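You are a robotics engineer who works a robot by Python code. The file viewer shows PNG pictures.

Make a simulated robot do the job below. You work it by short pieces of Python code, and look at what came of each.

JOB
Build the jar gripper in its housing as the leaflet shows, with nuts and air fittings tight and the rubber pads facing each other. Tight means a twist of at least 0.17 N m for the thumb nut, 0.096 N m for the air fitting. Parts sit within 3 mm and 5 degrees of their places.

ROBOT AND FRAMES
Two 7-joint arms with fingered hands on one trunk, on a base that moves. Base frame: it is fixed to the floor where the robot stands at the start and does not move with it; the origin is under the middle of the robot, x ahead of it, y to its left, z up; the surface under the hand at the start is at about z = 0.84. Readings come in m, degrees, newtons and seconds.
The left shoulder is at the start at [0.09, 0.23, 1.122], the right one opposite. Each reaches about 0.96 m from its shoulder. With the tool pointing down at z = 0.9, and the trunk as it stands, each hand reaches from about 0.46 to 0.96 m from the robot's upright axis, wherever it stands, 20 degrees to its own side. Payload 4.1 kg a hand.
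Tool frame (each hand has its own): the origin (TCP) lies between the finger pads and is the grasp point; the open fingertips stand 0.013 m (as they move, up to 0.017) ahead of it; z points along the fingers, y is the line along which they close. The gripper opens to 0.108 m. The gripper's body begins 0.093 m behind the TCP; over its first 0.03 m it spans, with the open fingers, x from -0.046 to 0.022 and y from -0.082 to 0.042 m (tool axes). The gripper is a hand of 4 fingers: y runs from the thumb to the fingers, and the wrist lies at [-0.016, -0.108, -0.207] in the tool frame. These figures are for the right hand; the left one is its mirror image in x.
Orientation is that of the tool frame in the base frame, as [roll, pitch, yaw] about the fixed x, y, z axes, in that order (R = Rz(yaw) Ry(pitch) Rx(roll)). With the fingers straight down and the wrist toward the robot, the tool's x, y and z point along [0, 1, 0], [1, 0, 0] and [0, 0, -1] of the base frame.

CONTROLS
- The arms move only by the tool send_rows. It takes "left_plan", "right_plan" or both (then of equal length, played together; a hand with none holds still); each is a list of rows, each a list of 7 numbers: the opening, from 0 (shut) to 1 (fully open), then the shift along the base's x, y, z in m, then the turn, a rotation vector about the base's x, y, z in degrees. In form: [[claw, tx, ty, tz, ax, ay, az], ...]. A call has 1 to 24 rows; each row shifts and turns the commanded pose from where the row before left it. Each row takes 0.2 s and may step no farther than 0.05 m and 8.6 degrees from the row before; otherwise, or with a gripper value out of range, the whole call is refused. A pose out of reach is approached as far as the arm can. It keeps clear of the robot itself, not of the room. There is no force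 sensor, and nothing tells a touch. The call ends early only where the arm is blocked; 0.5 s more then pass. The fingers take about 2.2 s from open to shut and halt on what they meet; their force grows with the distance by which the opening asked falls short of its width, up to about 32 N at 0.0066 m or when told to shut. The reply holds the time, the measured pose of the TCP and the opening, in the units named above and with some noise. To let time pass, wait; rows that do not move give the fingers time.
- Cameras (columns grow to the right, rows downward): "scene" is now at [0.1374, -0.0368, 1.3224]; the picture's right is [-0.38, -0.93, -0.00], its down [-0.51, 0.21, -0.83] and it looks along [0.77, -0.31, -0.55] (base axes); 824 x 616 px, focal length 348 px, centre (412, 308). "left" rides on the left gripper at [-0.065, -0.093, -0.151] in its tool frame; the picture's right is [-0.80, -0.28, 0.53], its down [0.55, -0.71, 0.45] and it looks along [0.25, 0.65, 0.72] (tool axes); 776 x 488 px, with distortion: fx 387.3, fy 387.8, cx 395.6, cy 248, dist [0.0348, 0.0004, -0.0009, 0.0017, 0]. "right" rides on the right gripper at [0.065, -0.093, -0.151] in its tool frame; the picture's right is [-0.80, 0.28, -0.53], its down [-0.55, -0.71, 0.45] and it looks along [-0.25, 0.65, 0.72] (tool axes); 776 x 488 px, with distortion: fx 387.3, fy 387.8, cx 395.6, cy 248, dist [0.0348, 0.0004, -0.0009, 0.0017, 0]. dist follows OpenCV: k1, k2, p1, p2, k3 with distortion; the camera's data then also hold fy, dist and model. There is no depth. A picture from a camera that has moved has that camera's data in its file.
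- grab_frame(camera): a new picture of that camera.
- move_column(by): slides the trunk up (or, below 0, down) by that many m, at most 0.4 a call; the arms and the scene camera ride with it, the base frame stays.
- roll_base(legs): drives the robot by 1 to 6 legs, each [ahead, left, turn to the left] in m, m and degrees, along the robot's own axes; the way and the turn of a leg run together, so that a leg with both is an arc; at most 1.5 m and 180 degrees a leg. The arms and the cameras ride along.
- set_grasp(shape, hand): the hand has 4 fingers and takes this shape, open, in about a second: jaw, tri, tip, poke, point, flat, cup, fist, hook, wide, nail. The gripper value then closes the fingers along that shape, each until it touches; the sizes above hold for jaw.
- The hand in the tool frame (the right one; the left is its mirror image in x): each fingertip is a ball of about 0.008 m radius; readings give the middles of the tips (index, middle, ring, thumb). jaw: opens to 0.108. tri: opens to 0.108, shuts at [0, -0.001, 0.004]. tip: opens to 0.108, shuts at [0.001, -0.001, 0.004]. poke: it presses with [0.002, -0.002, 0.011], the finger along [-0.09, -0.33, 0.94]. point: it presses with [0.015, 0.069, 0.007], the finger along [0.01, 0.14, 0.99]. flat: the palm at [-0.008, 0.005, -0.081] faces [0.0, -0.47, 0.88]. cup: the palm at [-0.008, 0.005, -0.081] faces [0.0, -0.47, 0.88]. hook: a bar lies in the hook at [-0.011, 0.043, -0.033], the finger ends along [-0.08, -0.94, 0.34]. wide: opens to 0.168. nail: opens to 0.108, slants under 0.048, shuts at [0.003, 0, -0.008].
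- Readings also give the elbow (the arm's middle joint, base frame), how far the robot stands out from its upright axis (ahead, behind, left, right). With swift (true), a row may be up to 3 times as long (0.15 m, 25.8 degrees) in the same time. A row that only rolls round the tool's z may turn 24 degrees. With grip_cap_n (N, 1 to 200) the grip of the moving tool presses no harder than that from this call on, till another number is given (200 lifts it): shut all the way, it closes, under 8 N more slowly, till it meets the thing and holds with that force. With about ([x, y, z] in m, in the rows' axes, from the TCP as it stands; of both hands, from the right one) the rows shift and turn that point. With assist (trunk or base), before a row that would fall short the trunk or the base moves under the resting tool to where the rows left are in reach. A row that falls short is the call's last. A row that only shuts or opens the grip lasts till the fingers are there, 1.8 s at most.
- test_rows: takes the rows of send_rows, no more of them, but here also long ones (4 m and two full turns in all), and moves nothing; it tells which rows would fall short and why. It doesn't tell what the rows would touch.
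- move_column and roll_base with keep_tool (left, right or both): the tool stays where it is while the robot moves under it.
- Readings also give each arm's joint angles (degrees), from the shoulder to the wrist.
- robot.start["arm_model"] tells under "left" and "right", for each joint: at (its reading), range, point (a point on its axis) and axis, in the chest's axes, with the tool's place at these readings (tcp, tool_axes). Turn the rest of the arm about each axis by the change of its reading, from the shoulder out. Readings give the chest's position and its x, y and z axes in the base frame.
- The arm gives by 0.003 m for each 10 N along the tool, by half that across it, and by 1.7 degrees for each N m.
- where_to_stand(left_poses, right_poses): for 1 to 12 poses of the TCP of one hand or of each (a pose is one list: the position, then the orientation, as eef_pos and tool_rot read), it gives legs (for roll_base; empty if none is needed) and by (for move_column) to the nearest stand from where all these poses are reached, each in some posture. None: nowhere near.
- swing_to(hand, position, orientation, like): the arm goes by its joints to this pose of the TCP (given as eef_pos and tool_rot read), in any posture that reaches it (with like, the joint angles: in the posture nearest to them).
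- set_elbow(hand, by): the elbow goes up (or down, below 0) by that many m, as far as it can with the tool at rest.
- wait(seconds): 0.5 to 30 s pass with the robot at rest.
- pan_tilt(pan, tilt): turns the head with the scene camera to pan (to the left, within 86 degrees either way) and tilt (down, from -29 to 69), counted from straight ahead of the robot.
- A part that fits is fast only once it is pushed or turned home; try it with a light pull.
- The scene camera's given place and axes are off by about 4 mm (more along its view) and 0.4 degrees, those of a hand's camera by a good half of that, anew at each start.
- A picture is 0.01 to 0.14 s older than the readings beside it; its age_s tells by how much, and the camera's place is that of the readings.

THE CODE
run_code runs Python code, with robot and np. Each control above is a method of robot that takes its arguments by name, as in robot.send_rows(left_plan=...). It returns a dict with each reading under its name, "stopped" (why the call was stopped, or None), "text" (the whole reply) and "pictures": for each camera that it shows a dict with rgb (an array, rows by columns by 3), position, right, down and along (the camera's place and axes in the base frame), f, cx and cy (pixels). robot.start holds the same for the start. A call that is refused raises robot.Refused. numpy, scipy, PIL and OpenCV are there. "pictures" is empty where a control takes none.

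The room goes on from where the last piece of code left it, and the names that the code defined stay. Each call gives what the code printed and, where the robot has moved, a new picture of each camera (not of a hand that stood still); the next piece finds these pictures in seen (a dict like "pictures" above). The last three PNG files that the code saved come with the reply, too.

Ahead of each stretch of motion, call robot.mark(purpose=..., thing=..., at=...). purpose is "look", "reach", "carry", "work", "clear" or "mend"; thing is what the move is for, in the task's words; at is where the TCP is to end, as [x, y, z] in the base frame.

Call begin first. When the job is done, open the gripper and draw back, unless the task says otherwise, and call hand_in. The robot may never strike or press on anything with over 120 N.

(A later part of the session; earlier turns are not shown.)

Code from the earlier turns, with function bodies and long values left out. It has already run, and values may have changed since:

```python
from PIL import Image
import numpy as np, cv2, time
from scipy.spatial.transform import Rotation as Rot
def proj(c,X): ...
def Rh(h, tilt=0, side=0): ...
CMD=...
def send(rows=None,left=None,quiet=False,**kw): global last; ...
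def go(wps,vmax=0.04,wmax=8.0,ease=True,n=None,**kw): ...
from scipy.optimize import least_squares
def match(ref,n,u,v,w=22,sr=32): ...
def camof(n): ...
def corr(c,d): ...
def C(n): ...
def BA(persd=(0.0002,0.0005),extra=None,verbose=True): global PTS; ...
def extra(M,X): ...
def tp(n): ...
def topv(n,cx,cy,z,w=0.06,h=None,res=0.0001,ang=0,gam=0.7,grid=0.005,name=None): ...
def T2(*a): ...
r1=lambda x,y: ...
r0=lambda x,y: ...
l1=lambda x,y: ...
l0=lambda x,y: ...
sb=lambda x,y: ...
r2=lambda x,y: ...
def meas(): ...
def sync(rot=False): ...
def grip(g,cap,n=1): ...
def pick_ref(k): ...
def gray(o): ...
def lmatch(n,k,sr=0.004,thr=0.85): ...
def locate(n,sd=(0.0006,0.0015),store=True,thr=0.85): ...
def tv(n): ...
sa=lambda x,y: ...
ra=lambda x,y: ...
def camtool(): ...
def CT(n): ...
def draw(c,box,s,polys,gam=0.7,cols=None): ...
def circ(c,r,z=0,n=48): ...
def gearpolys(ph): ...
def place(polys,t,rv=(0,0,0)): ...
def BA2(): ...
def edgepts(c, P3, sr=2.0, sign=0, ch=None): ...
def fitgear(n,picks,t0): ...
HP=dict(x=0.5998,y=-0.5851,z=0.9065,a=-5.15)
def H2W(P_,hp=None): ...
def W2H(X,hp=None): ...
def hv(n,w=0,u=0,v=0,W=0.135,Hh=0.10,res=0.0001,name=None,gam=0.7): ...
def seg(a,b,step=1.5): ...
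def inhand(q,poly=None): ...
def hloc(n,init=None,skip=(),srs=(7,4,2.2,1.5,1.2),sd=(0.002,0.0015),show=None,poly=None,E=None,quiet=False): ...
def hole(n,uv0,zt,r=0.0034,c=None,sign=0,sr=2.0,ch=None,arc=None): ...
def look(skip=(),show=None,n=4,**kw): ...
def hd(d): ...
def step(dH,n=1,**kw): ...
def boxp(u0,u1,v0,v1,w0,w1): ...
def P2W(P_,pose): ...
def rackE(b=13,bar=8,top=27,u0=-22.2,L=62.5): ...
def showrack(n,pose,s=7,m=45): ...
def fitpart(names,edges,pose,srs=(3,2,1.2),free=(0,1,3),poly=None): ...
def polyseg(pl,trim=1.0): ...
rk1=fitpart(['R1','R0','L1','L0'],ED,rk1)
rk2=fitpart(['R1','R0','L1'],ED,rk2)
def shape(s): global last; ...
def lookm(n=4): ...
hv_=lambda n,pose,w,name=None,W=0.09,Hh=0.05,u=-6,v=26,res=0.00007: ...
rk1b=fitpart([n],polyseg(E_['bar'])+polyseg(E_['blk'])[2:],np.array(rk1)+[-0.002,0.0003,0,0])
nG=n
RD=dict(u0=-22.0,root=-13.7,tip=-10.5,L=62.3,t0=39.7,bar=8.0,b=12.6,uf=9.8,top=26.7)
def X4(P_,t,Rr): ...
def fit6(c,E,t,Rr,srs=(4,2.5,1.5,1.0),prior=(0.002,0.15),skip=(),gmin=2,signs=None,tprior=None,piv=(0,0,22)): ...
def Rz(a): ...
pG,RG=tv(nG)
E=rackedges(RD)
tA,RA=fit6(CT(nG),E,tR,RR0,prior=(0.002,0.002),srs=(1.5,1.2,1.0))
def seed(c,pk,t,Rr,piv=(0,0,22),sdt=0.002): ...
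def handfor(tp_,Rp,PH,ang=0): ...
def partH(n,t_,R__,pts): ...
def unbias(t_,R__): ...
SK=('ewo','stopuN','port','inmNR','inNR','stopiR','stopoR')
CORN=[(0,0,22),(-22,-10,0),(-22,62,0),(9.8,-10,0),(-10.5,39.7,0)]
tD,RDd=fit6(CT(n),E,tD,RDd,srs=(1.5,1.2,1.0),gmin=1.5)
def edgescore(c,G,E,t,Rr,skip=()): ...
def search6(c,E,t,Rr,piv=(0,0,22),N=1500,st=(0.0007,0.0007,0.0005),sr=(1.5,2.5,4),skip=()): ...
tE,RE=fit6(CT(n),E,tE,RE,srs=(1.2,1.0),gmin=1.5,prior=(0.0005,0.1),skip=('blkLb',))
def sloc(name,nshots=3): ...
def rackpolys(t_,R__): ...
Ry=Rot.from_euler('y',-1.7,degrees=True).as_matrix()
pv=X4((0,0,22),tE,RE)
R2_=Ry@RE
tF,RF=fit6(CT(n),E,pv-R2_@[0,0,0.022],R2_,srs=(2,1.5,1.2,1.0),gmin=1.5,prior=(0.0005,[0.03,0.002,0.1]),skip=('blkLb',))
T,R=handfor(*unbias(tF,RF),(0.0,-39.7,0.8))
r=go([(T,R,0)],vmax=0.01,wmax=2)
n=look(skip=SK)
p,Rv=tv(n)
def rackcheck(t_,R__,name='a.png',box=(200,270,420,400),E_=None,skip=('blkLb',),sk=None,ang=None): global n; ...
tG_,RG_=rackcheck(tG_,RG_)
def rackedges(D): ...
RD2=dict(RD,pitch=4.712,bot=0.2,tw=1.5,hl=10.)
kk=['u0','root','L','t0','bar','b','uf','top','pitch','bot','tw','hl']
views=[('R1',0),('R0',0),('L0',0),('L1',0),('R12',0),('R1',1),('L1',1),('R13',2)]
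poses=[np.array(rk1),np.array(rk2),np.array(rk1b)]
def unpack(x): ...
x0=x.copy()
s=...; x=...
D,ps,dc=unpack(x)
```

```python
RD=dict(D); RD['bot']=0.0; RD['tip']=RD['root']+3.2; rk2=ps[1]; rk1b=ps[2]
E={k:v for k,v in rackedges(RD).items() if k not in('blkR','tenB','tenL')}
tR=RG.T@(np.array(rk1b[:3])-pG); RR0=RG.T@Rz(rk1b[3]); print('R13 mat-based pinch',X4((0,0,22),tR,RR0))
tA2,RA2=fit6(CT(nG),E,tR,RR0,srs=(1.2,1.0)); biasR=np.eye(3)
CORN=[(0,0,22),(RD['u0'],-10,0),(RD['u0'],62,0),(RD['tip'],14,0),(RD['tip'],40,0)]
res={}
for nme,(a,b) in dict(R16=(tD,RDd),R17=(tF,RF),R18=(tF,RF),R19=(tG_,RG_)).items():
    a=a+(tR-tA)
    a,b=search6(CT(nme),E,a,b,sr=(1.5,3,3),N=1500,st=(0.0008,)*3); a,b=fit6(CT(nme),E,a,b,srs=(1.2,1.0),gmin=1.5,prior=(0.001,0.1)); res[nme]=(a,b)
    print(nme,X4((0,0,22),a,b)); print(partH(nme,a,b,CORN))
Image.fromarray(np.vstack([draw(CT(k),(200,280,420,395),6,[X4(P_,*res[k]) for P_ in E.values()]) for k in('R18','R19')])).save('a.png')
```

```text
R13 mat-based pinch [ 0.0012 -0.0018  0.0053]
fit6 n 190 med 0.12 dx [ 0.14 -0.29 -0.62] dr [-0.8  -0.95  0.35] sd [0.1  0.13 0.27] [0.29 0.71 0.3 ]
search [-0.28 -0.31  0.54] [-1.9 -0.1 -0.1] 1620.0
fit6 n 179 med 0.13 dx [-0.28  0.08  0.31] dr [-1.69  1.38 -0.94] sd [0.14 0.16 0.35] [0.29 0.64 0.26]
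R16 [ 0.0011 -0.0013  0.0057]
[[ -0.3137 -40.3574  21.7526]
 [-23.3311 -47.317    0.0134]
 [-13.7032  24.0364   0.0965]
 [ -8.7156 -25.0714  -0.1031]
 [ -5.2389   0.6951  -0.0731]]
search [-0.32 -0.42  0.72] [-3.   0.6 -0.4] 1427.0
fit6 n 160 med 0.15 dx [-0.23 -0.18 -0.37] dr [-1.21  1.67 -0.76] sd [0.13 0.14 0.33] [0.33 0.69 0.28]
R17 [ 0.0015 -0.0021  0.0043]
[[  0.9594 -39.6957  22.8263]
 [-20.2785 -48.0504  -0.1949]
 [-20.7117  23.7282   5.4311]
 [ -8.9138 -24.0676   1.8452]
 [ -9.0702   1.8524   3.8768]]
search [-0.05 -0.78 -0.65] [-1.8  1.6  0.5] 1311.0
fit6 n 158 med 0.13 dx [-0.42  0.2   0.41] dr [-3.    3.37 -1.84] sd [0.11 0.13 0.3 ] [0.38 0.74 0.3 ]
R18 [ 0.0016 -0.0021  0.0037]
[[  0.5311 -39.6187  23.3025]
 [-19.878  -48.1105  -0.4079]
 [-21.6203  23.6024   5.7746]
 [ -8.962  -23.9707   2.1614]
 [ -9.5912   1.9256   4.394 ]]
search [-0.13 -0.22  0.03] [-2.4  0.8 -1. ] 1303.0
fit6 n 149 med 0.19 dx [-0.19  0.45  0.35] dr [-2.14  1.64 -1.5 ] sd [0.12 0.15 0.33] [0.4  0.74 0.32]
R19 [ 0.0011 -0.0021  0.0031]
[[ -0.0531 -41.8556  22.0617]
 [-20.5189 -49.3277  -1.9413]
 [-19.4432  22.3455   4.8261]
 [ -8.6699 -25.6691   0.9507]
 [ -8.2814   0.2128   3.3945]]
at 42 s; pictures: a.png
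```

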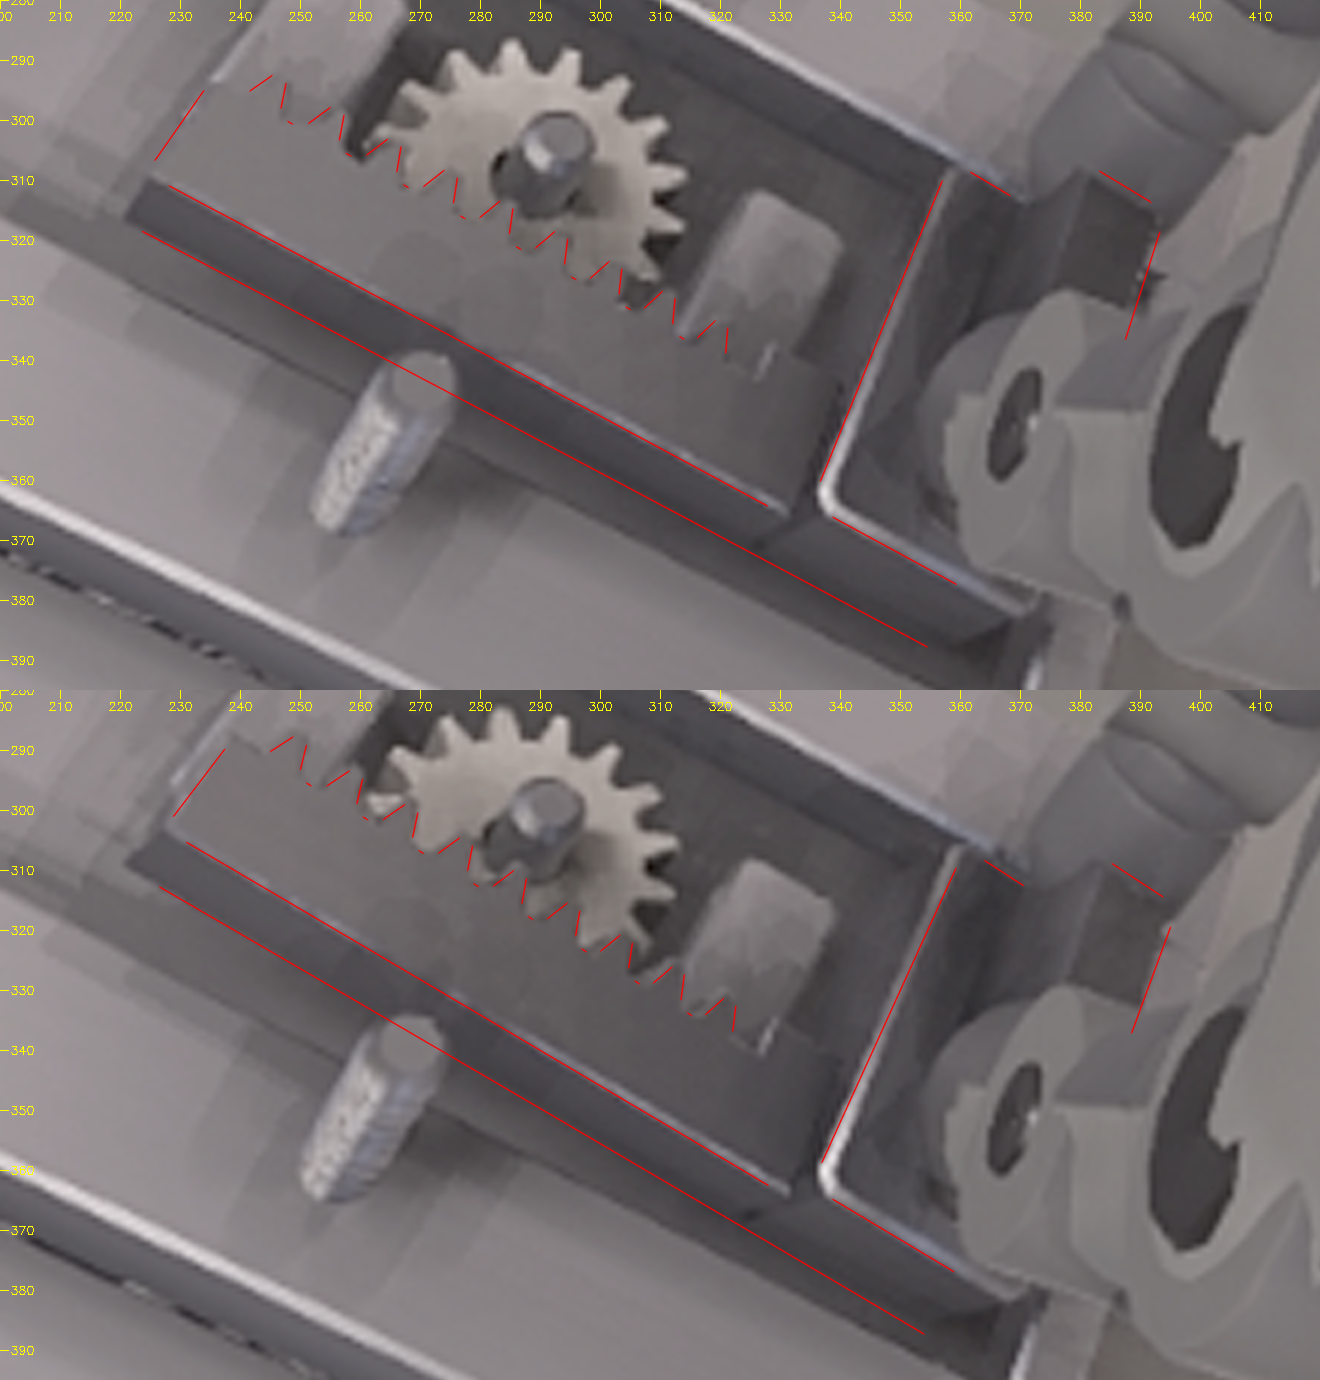

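```python
def unbias(a,b): return a,b
robot.mark(purpose='mend',thing='first rack',at=H2W((0,-42,26)).tolist())
CMD['right']['p']=tv(n)[0]
r=send([[0,*hd((0,0,4)),0,0,0],[0,*hd((-1.2,0.5,3.0)),0,0,0]])
tG_,RG_=res['R18']
def rackcheck(t_,R__,name='a.png',box=(200,270,420,400),E_=None,skip=(),sk=None):
    global n
    n=look(skip=sk or SK); E_=E_ or E
    a,b=search6(CT(n),E_,t_,R__,skip=skip,sr=(1.5,2.5,3),N=1500,st=(0.0008,)*3); a,b=fit6(CT(n),E_,a,b,srs=(1.2,1.0),gmin=1.5,prior=(0.001,0.1),skip=skip)
    a,b=fit6(CT(n),E_,a,b,srs=(1.0,0.8),gmin=1.5,prior=(0.001,0.1),skip=skip)
    Image.fromarray(draw(CT(n),box,6,[X4(P_,a,b) for P_ in E_.values()])).save(name)
    print(partH(n,a,b,CORN),X4((0,0,22),a,b)); return a,b
tG_,RG_=rackcheck(tG_,RG_)
```

```text
t 44.1 stop None pos [ 0.5979 -0.6272  0.9331] err mm [ 1.3  0.5 -5.6] rot err [ 0.4  0.4 -0.3] w 0.0084 q [34.6, 102.6, -43.6, 98.3, 96.1, -37.1, 18.5] elb [0.1293, -0.6108, 1.1825]
R20 pts 281 med 0.1 tcp(H) [  1.15 -41.59  28.3 ] vis-raw [-1.2   0.43 -0.15] vis-eef [-0.69  0.57  1.7 ] rot [-0.03  0.02  0.09]
search [-1.21 -0.53  0.76] [ 4.  -1.6 -1.1] 1462.0
fit6 n 129 med 0.23 dx [0.04 0.7  0.78] dr [-0.01  0.24 -0.48] sd [0.1  0.14 0.32] [0.59 0.74 0.34]
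fit6 n 123 med 0.18 dx [-0.01  0.05 -0.02] dr [-1.4   0.29 -0.33] sd [0.1  0.14 0.32] [0.57 0.77 0.33]
[[ -0.3041 -40.6031  23.0387]
 [-21.3273 -50.4134   0.3979]
 [-25.5066  21.3178   4.9983]
 [-11.2295 -25.8351   1.9563]
 [-12.7387   0.0678   3.6176]] [ 0.0004 -0.0018  0.0052]
at 44 s; pictures: scene, right, a.png
```

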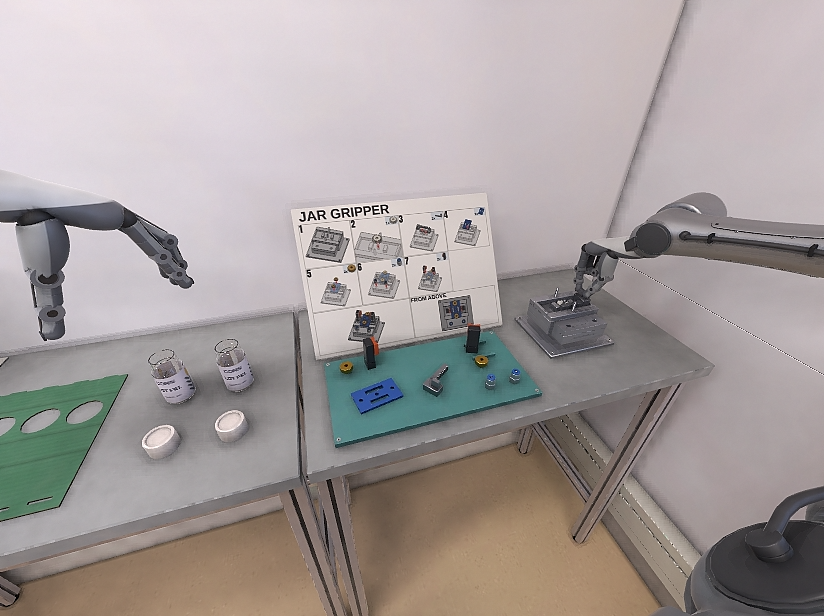

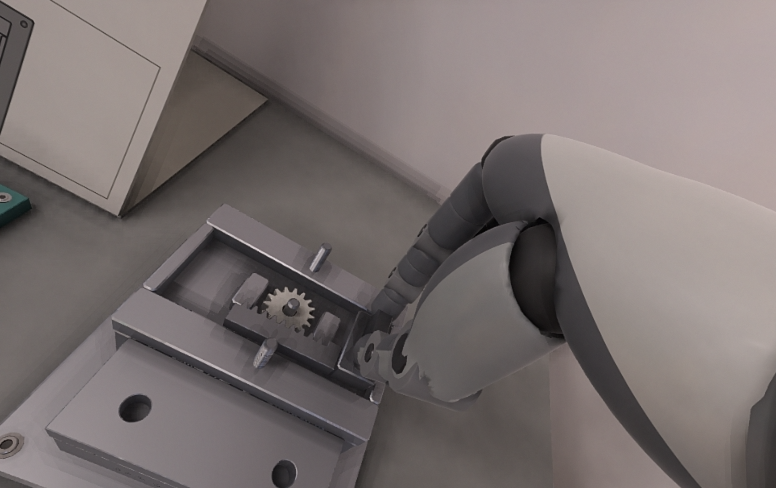

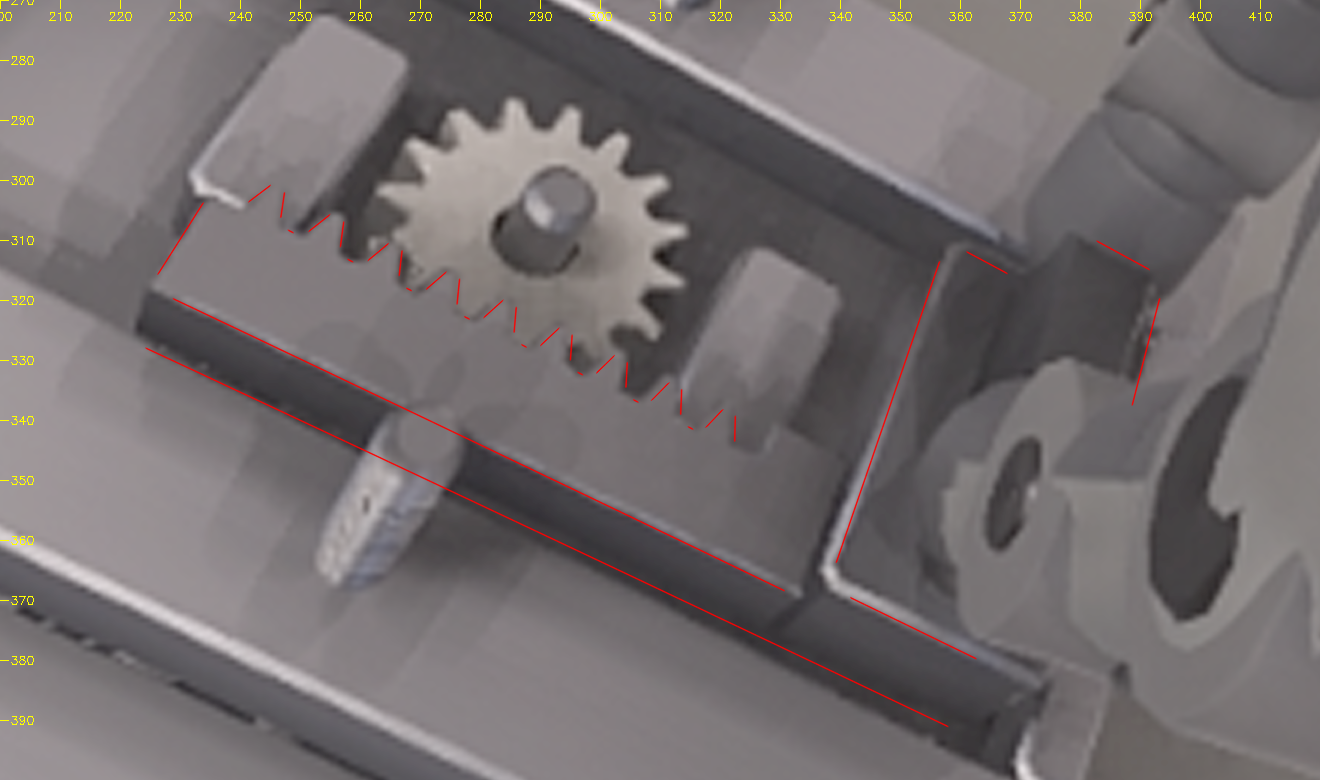

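```python
def placeTo(n,a,b,PH,ang=0,roll=0,pitch=0,**kw):
    p,Rv=tv(n); CMD['right']['p']=p; CMD['right']['R']=Rv
    Rw=Rz(HP['a']+ang)@Rot.from_euler('xy',[pitch,roll],degrees=True).as_matrix(); R=Rw@b.T; T=H2W(PH)-R@a
    print('to',W2H(T),Rot.from_matrix(R).as_euler('xyz',degrees=True)); return go([(T,R,None)],**dict(dict(vmax=0.008,wmax=2.5),**kw))
robot.mark(purpose='carry',thing='first rack',at=H2W((0,-41,18)).tolist())
placeTo(n,tG_,RG_,(-0.4,-39.9,1.2),roll=-1.5)
tG_,RG_=rackcheck(tG_,RG_); hv(n,w=0,u=-12,v=-12,W=0.1,Hh=0.04,res=0.00007,name='b.png');
```

```text
to [  0.2861 -40.6341  28.5475] [174.1087  -2.8955  82.7366]
t 45.5 stop None pos [ 0.5976 -0.6274  0.9348] err mm [ 1.2 -1.8 -0.2] rot err [-0.3 -0.4  0.2] w 0.0086 q [32.8, 104.3, -45.2, 103.1, 82.2, -33.8, 31.9] elb [0.1237, -0.6072, 1.1852]
R21 pts 278 med 0.1 tcp(H) [ -0.17 -42.24  27.65] vis-raw [-1.39 -0.01  0.18] vis-eef [-1.76  0.25 -0.65] rot [-0.01  0.    0.02]
search [-0.01 -0.34  1.12] [-1.8 -2.7 -1.3] 1726.0
fit6 n 158 med 0.14 dx [ 0.37  0.02 -0.25] dr [-1.11 -2.82  0.63] sd [0.14 0.16 0.34] [0.4  0.61 0.26]
fit6 n 153 med 0.11 dx [ 0.03 -0.01 -0.05] dr [-0.08 -0.06 -0.01] sd [0.14 0.16 0.34] [0.4  0.61 0.27]
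[[ -1.6324 -41.0932  21.4612]
 [-21.454  -53.5013  -0.988 ]
 [-21.4358  18.1048  -8.5096]
 [ -9.9728 -29.5414  -2.5995]
 [ -9.9663  -3.6837  -5.3156]] [ 0.0008 -0.0022  0.006 ]
at 46 s; pictures: scene, right, a.png, b.png
```

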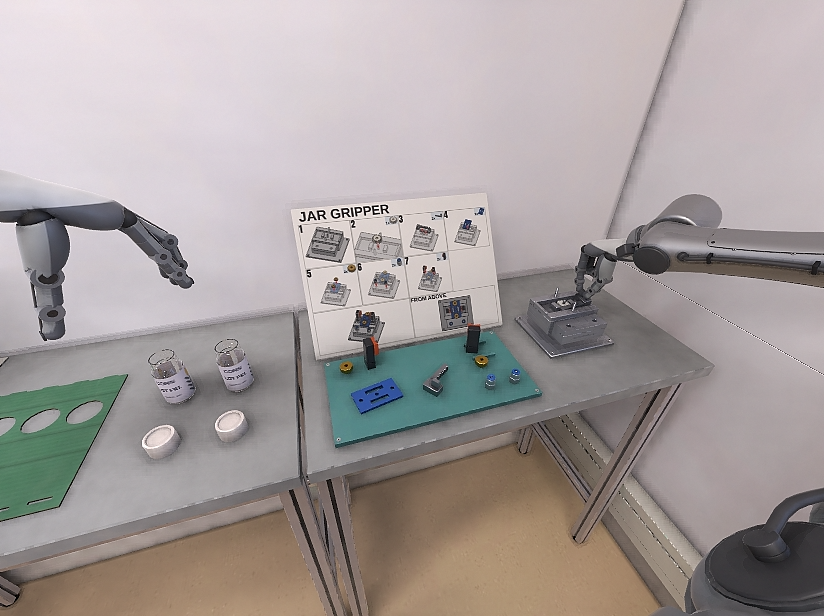

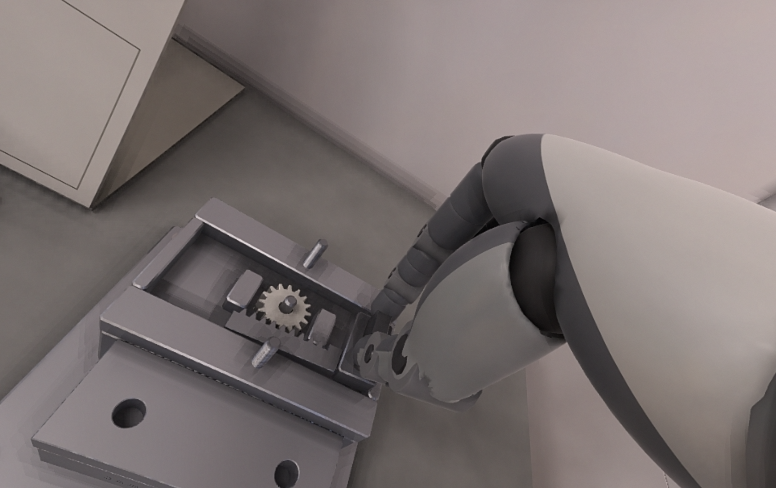

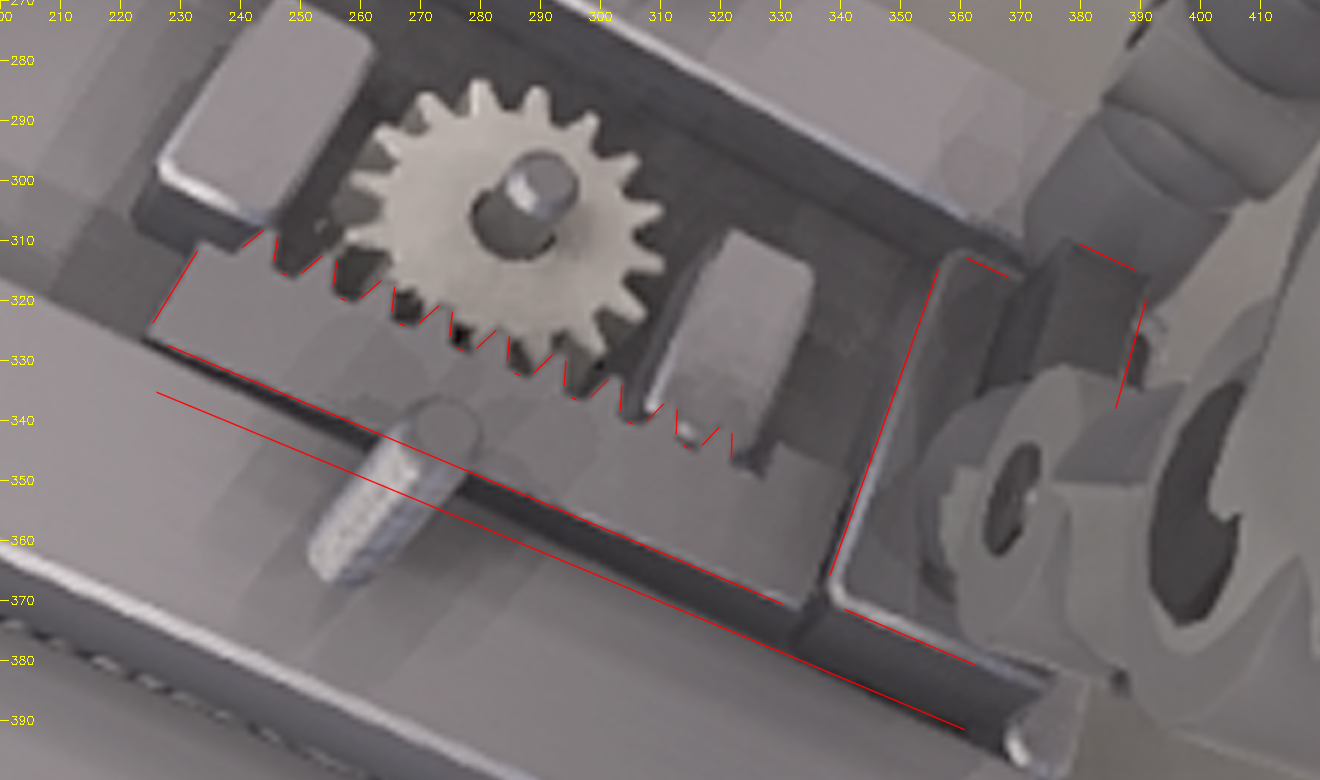

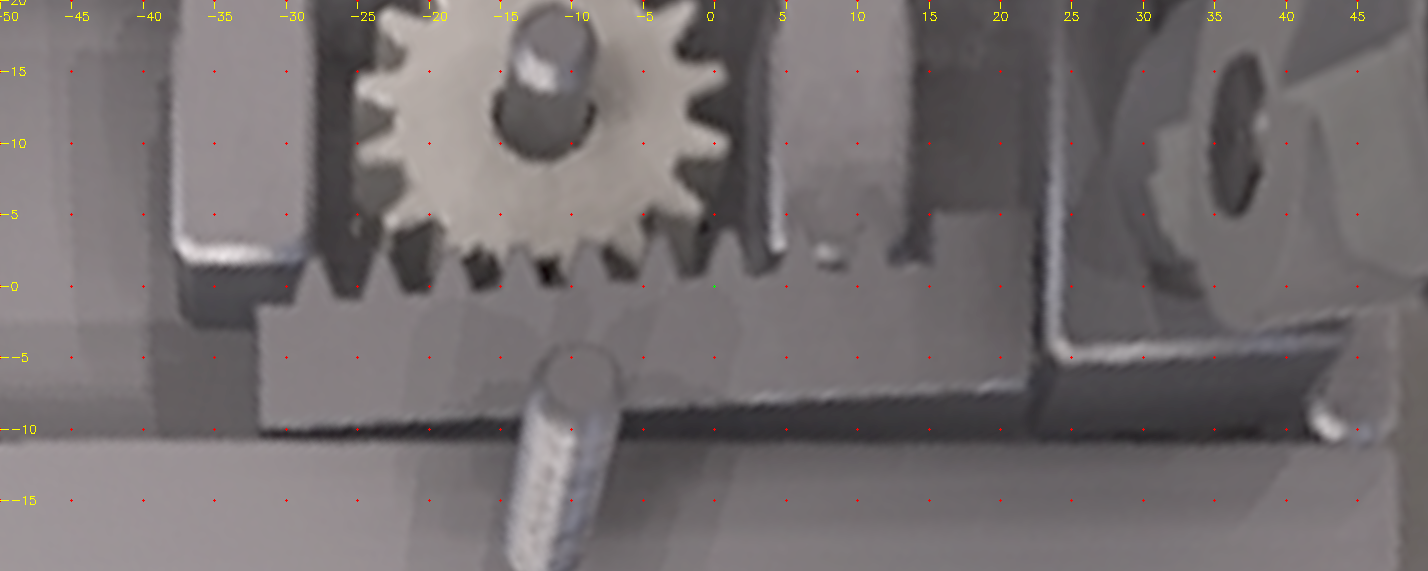

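```python
placeTo(n,tG_,RG_,(-0.3,-39.8,-9.2),vmax=0.003,wmax=2)
tG_,RG_=rackcheck(tG_,RG_); hv(n,w=0,u=-5,v=-12,W=0.1,Hh=0.055,res=0.00007,name='b.png');
```

```text
to [  1.633  -41.5842  18.7068] [178.573   -8.5069  82.262 ]
t 47.2 stop None pos [ 0.5993 -0.6273  0.9233] err mm [ 1.6 -0.6 -1.9] rot err [-0.2 -0.1  0.1] w 0.0086 q [35.3, 100.9, -43.7, 97.2, 94.6, -40.1, 22.8] elb [0.1389, -0.6118, 1.1755]
R22 pts 272 med 0.1 tcp(H) [  1.75 -41.29  18.25] vis-raw [ 0.11  0.24 -0.07] vis-eef [-1.47  0.92  1.45] rot [-0.02  0.02  0.09]
search [ 0.13 -0.09 -0.11] [-1.4 -0.1  0.3] 1642.0
fit6 n 155 med 0.11 dx [-0.   -0.09 -0.43] dr [-0.26  0.4  -0.36] sd [0.16 0.18 0.4 ] [0.56 0.69 0.32]
fit6 n 152 med 0.11 dx [ 0.   -0.   -0.04] dr [-0.14  0.01 -0.05] sd [0.16 0.17 0.38] [0.52 0.66 0.3 ]
[[ -0.3686 -39.4713  12.9223]
 [-21.2707 -49.3859  -9.785 ]
 [-21.0221  22.6136  -9.743 ]
 [ -9.6838 -25.426   -9.3909]
 [ -9.594    0.5738  -9.3757]] [ 0.0009 -0.0023  0.0055]
at 47 s; pictures: scene, right, a.png, b.png
```

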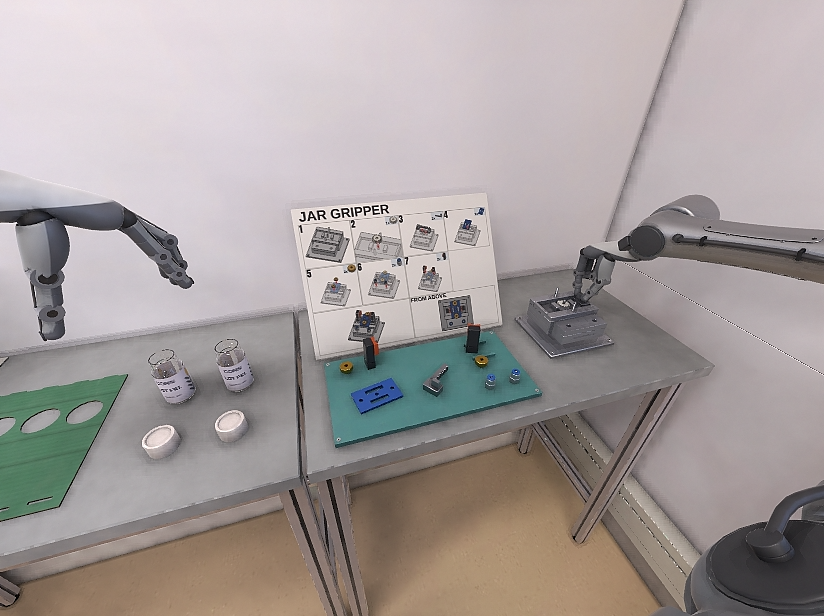

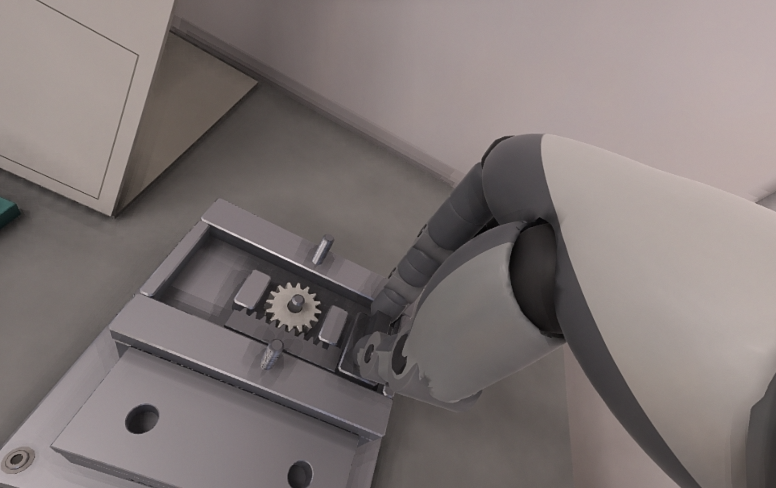

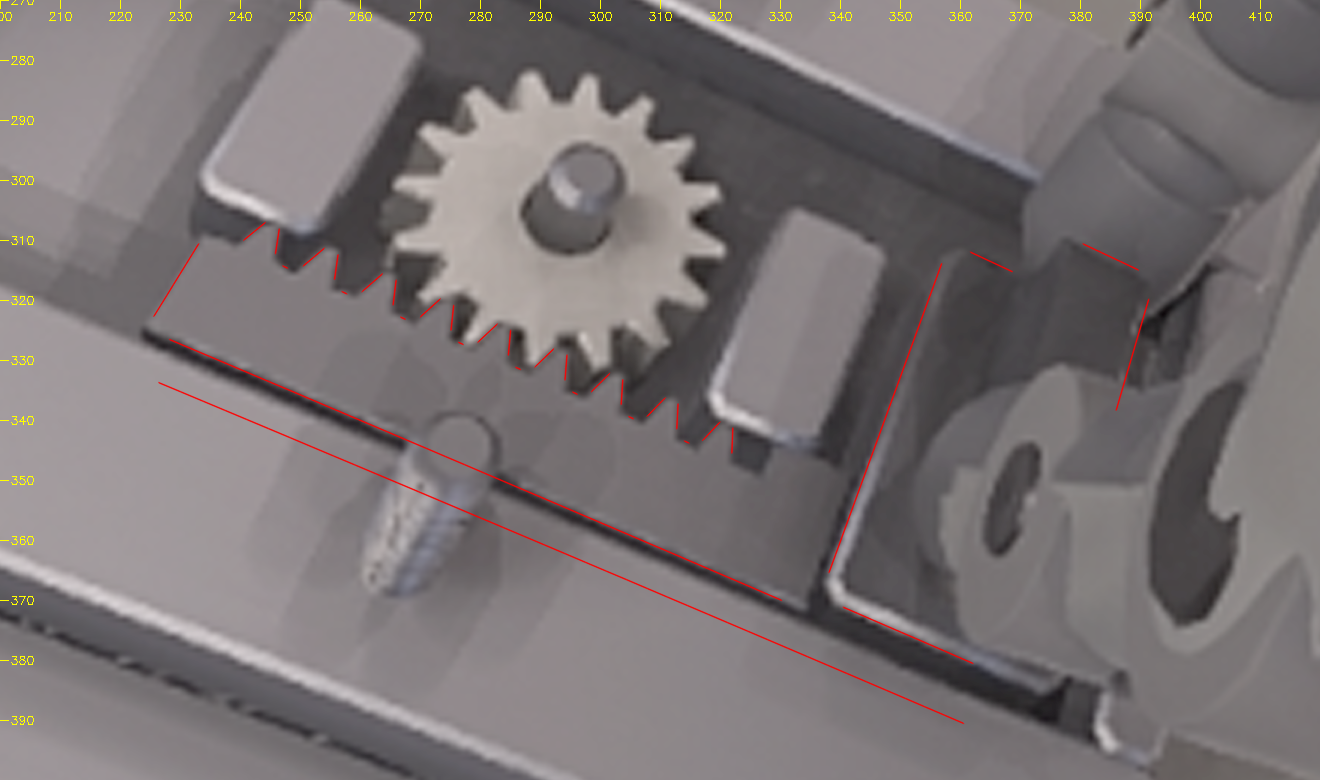

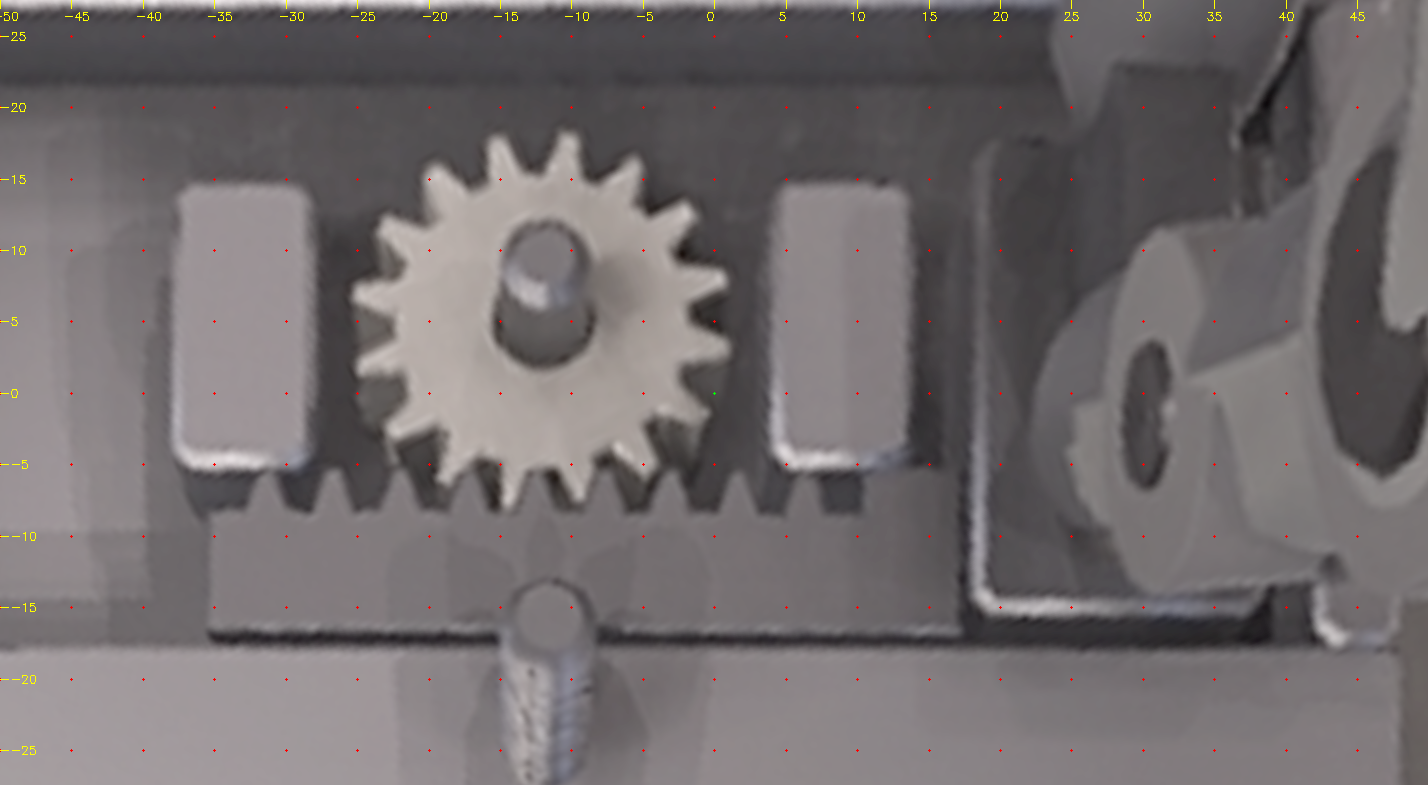

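```python
p,Rv=tv(n); CMD['right']['p']=p
robot.mark(purpose='clear',thing='first rack',at=(p+[0,0,0.05]).tolist())
send([[0.26,0,0,0,0,0,0]],quiet=True)
r=go([(p+[0,0,0.02],None,0.26),(p+[-0.005,0.01,0.055],Rh(-12),0.3)],vmax=0.02)
nn=look(skip=('ewo','port')); hv(nn,w=0,name='b.png',res=0.00011)
robot.mark(purpose='reach',thing='second rack',at=[rk2[0],rk2[1],0.877])
shape('tri')
R=Rh(rk2[3]+90); T=np.array([rk2[0],rk2[1],0.8765])
r=go([((0.56,-0.42,0.975),Rh(-38),0.55),((0.525,-0.27,0.955),R,0.3),(T+[0,0,0.035],R,0.24)]); print(r['right_fingertips'])
n=lookm(); p,R_=tv(n)
o=draw(C(n),(240,220,460,440),5,[P2W(v,rk2) for v in rackedges(RD).values()]+[np.array([p+R_@np.array(f),p+R_@(np.array(f)+[0,0,p[2]-0.877])]) for f in np.array(r['right_fingertips'])[[0,1,3]]]); Image.fromarray(o).save('a.png')
```

```text
t 50.4 stop None pos [ 0.5936 -0.6172  0.9801] err mm [ 0.8 -0.8  0.4] rot err [-0.4 -0.1  0. ] w 0.0327 q [40.6, 102.5, -42.2, 103.2, 81.8, -52.5, 35.6] elb [0.1365, -0.6068, 1.1892]
R23 pts 360 med 0.1 tcp(H) [ -3.98 -32.02  74.25] vis-raw [0.   1.01 0.31] vis-eef [-0.64  0.56  0.65] rot [-0.02  0.    0.05]
tri 0.1034 [[0.0088, 0.0612, 0.004], [-0.0095, 0.0574, 0.0045], [-0.027, -0.0088, -0.0603], [-0.0072, -0.0597, 0.0026]] [0.5938, -0.6172, 0.9798]
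t 54.8 stop None pos [ 0.5186 -0.238   0.9118] err mm [ 0.5 -0.4  0.3] rot err [-0.1  0.4  0.2] w 0.0239 q [86.4, 64.2, -84.4, 141.3, 72.8, -109.8, 152.2] elb [0.3762, -0.4843, 1.1807]
[[0.0092, 0.02, 0.0059], [-0.0084, 0.0211, 0.0037], [-0.027, -0.0088, -0.0603], [-0.0011, -0.0208, 0.0034]]
R24 n 7 ['cov_h1', 'cov_h2', 'h_fl'] rms 0.14 tcp raw [ 0.5172 -0.2375  0.9129] vis-raw mm [-0.39 -0.93  0.49] rot [ 0.05  0.03 -0.05]
tcp [ 0.5168 -0.2384  0.9134] vis-eef [-1.8  -0.44  1.58]
at 55 s; pictures: scene, right, b.png, a.png
```

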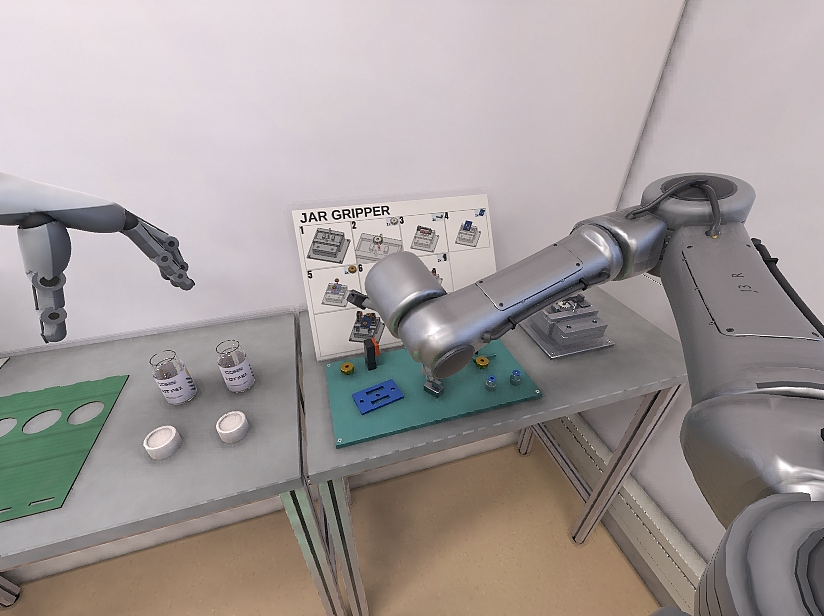

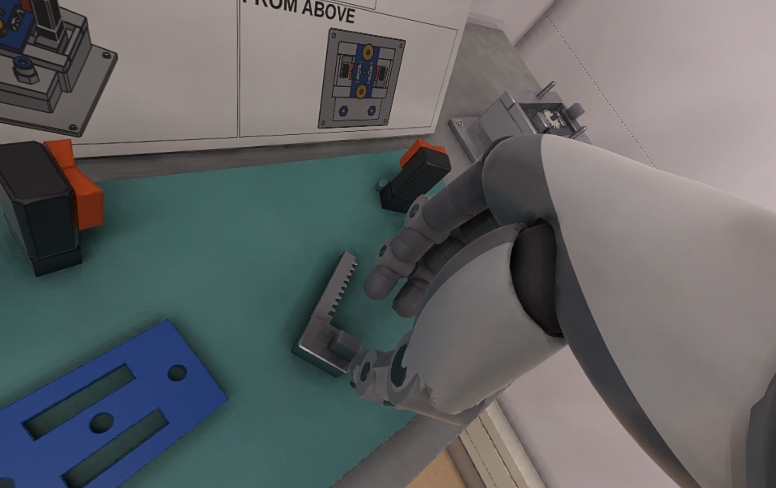

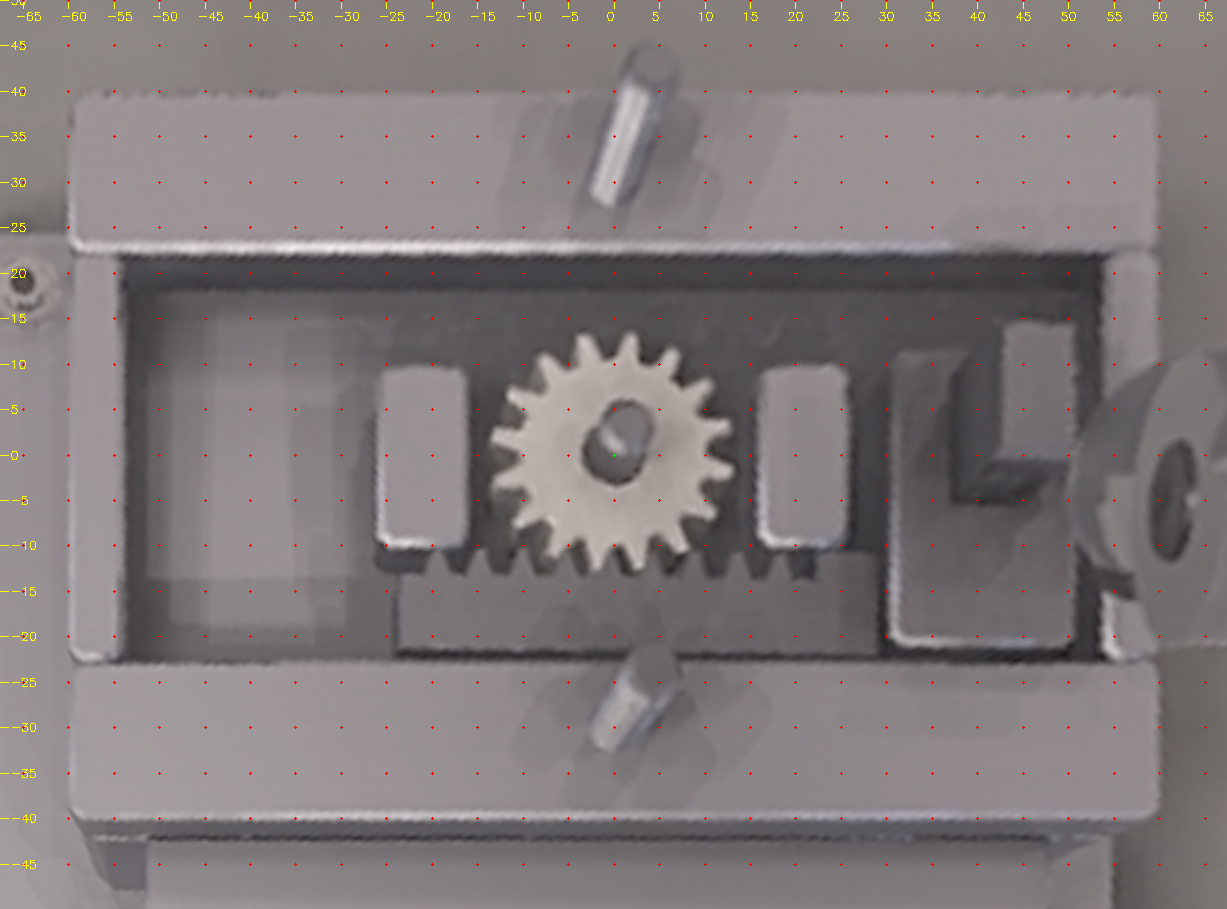

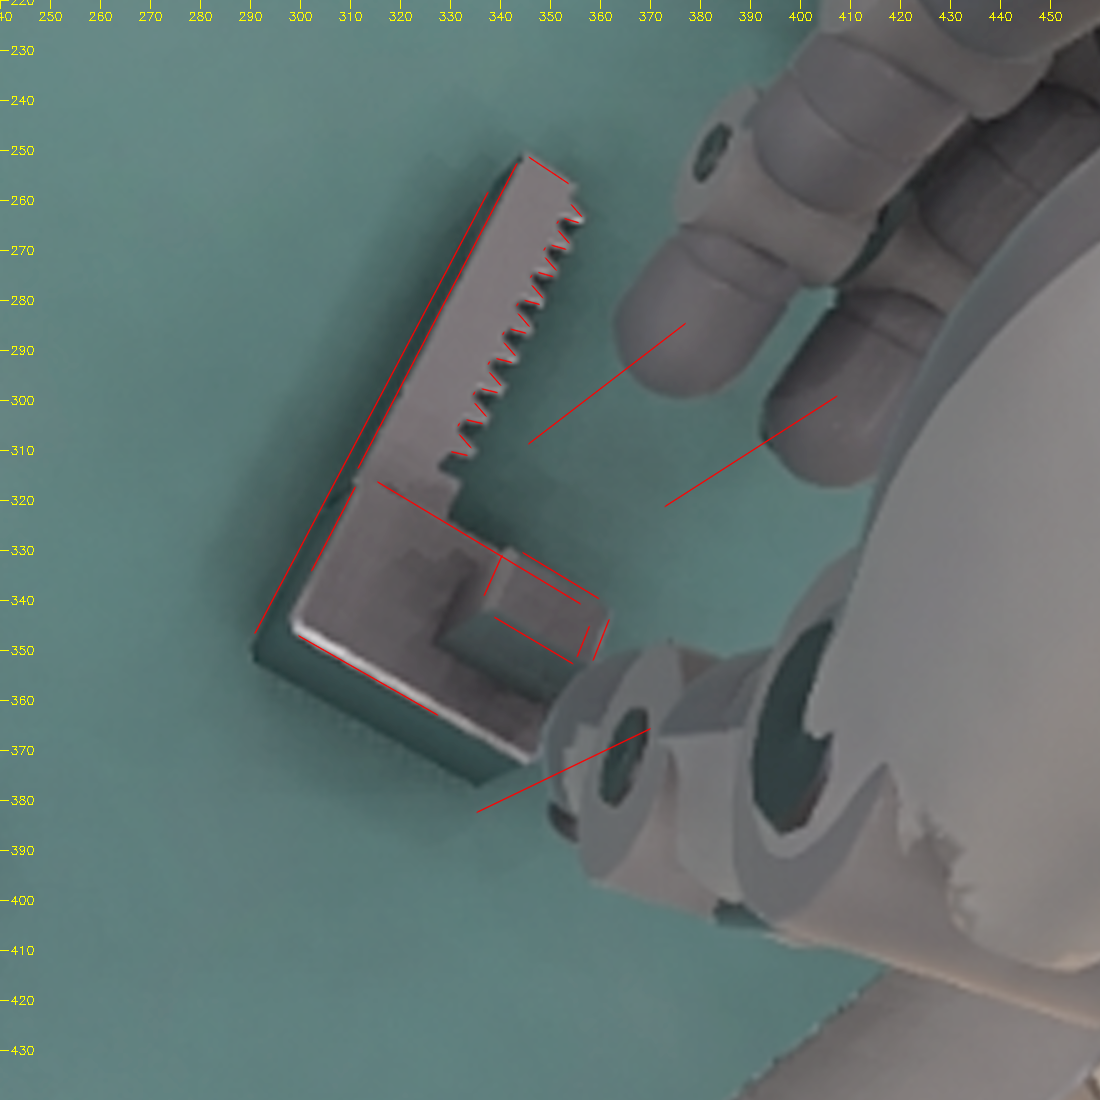

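```python
CMD['right']['p']=p; T=P2W((0.5,0.3,25.3),rk2)
r=go([(T+[0,0,0.012],None,0.22),(T,None,0.2)],vmax=0.012)
r=grip(0,9,n=2)
n=lookm(); p,R_=tv(n); nG2=n
E2={k:v for k,v in rackedges(RD).items() if k in('backtop','backbot','end','blkR','blkB','tenB','tenR') or k.startswith('tooth')}
E2['blkRb']=np.c_[np.linspace(-19,-2,12),np.full(12,-10.),np.full(12,0.2)]
a=R_.T@(np.array(rk2[:3])-p); b=R_.T@Rz(rk2[3]); print(X4((0,0,22),a,b))
Image.fromarray(draw(CT(n),(290,210,430,390),7,[X4(P_,a,b) for P_ in E2.values()])).save('a.png')
```

```text
t 56.1 stop None pos [ 0.5182 -0.237   0.8749] err mm [ 0.4  1.1 -1.4] rot err [-0.   0.4  0.2] w 0.0211 q [85.7, 62.7, -91.3, 140.4, 67.5, -106.0, 154.3] elb [0.3822, -0.4816, 1.1744]
t 57.4 stop None pos [ 0.5193 -0.2385  0.8757] err mm [ 1.5 -0.4 -0.6] rot err [-0.1  0.3  0.2] w 0.0063 q [85.8, 62.7, -91.3, 140.5, 67.5, -106.1, 154.3] elb [0.3855, -0.4787, 1.1705]
[[0.0096, 0.0076, 0.0043], [-0.0097, 0.0119, 0.0041], [-0.0263, -0.0077, -0.0629], [0.0007, -0.0112, 0.0029]]
R25 n 5 ['cov_h1', 'cov_h2', 'h_fl'] rms 0.11 tcp raw [ 0.5194 -0.2383  0.8759] vis-raw mm [-1.13 -0.67  0.3 ] rot [-0.01  0.04  0.01]
tcp [ 0.5183 -0.239   0.8762] vis-eef [-0.99 -0.5   0.5 ]
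[ 0.0005 -0.0013  0.0032]
at 57 s; pictures: scene, right, a.png
```

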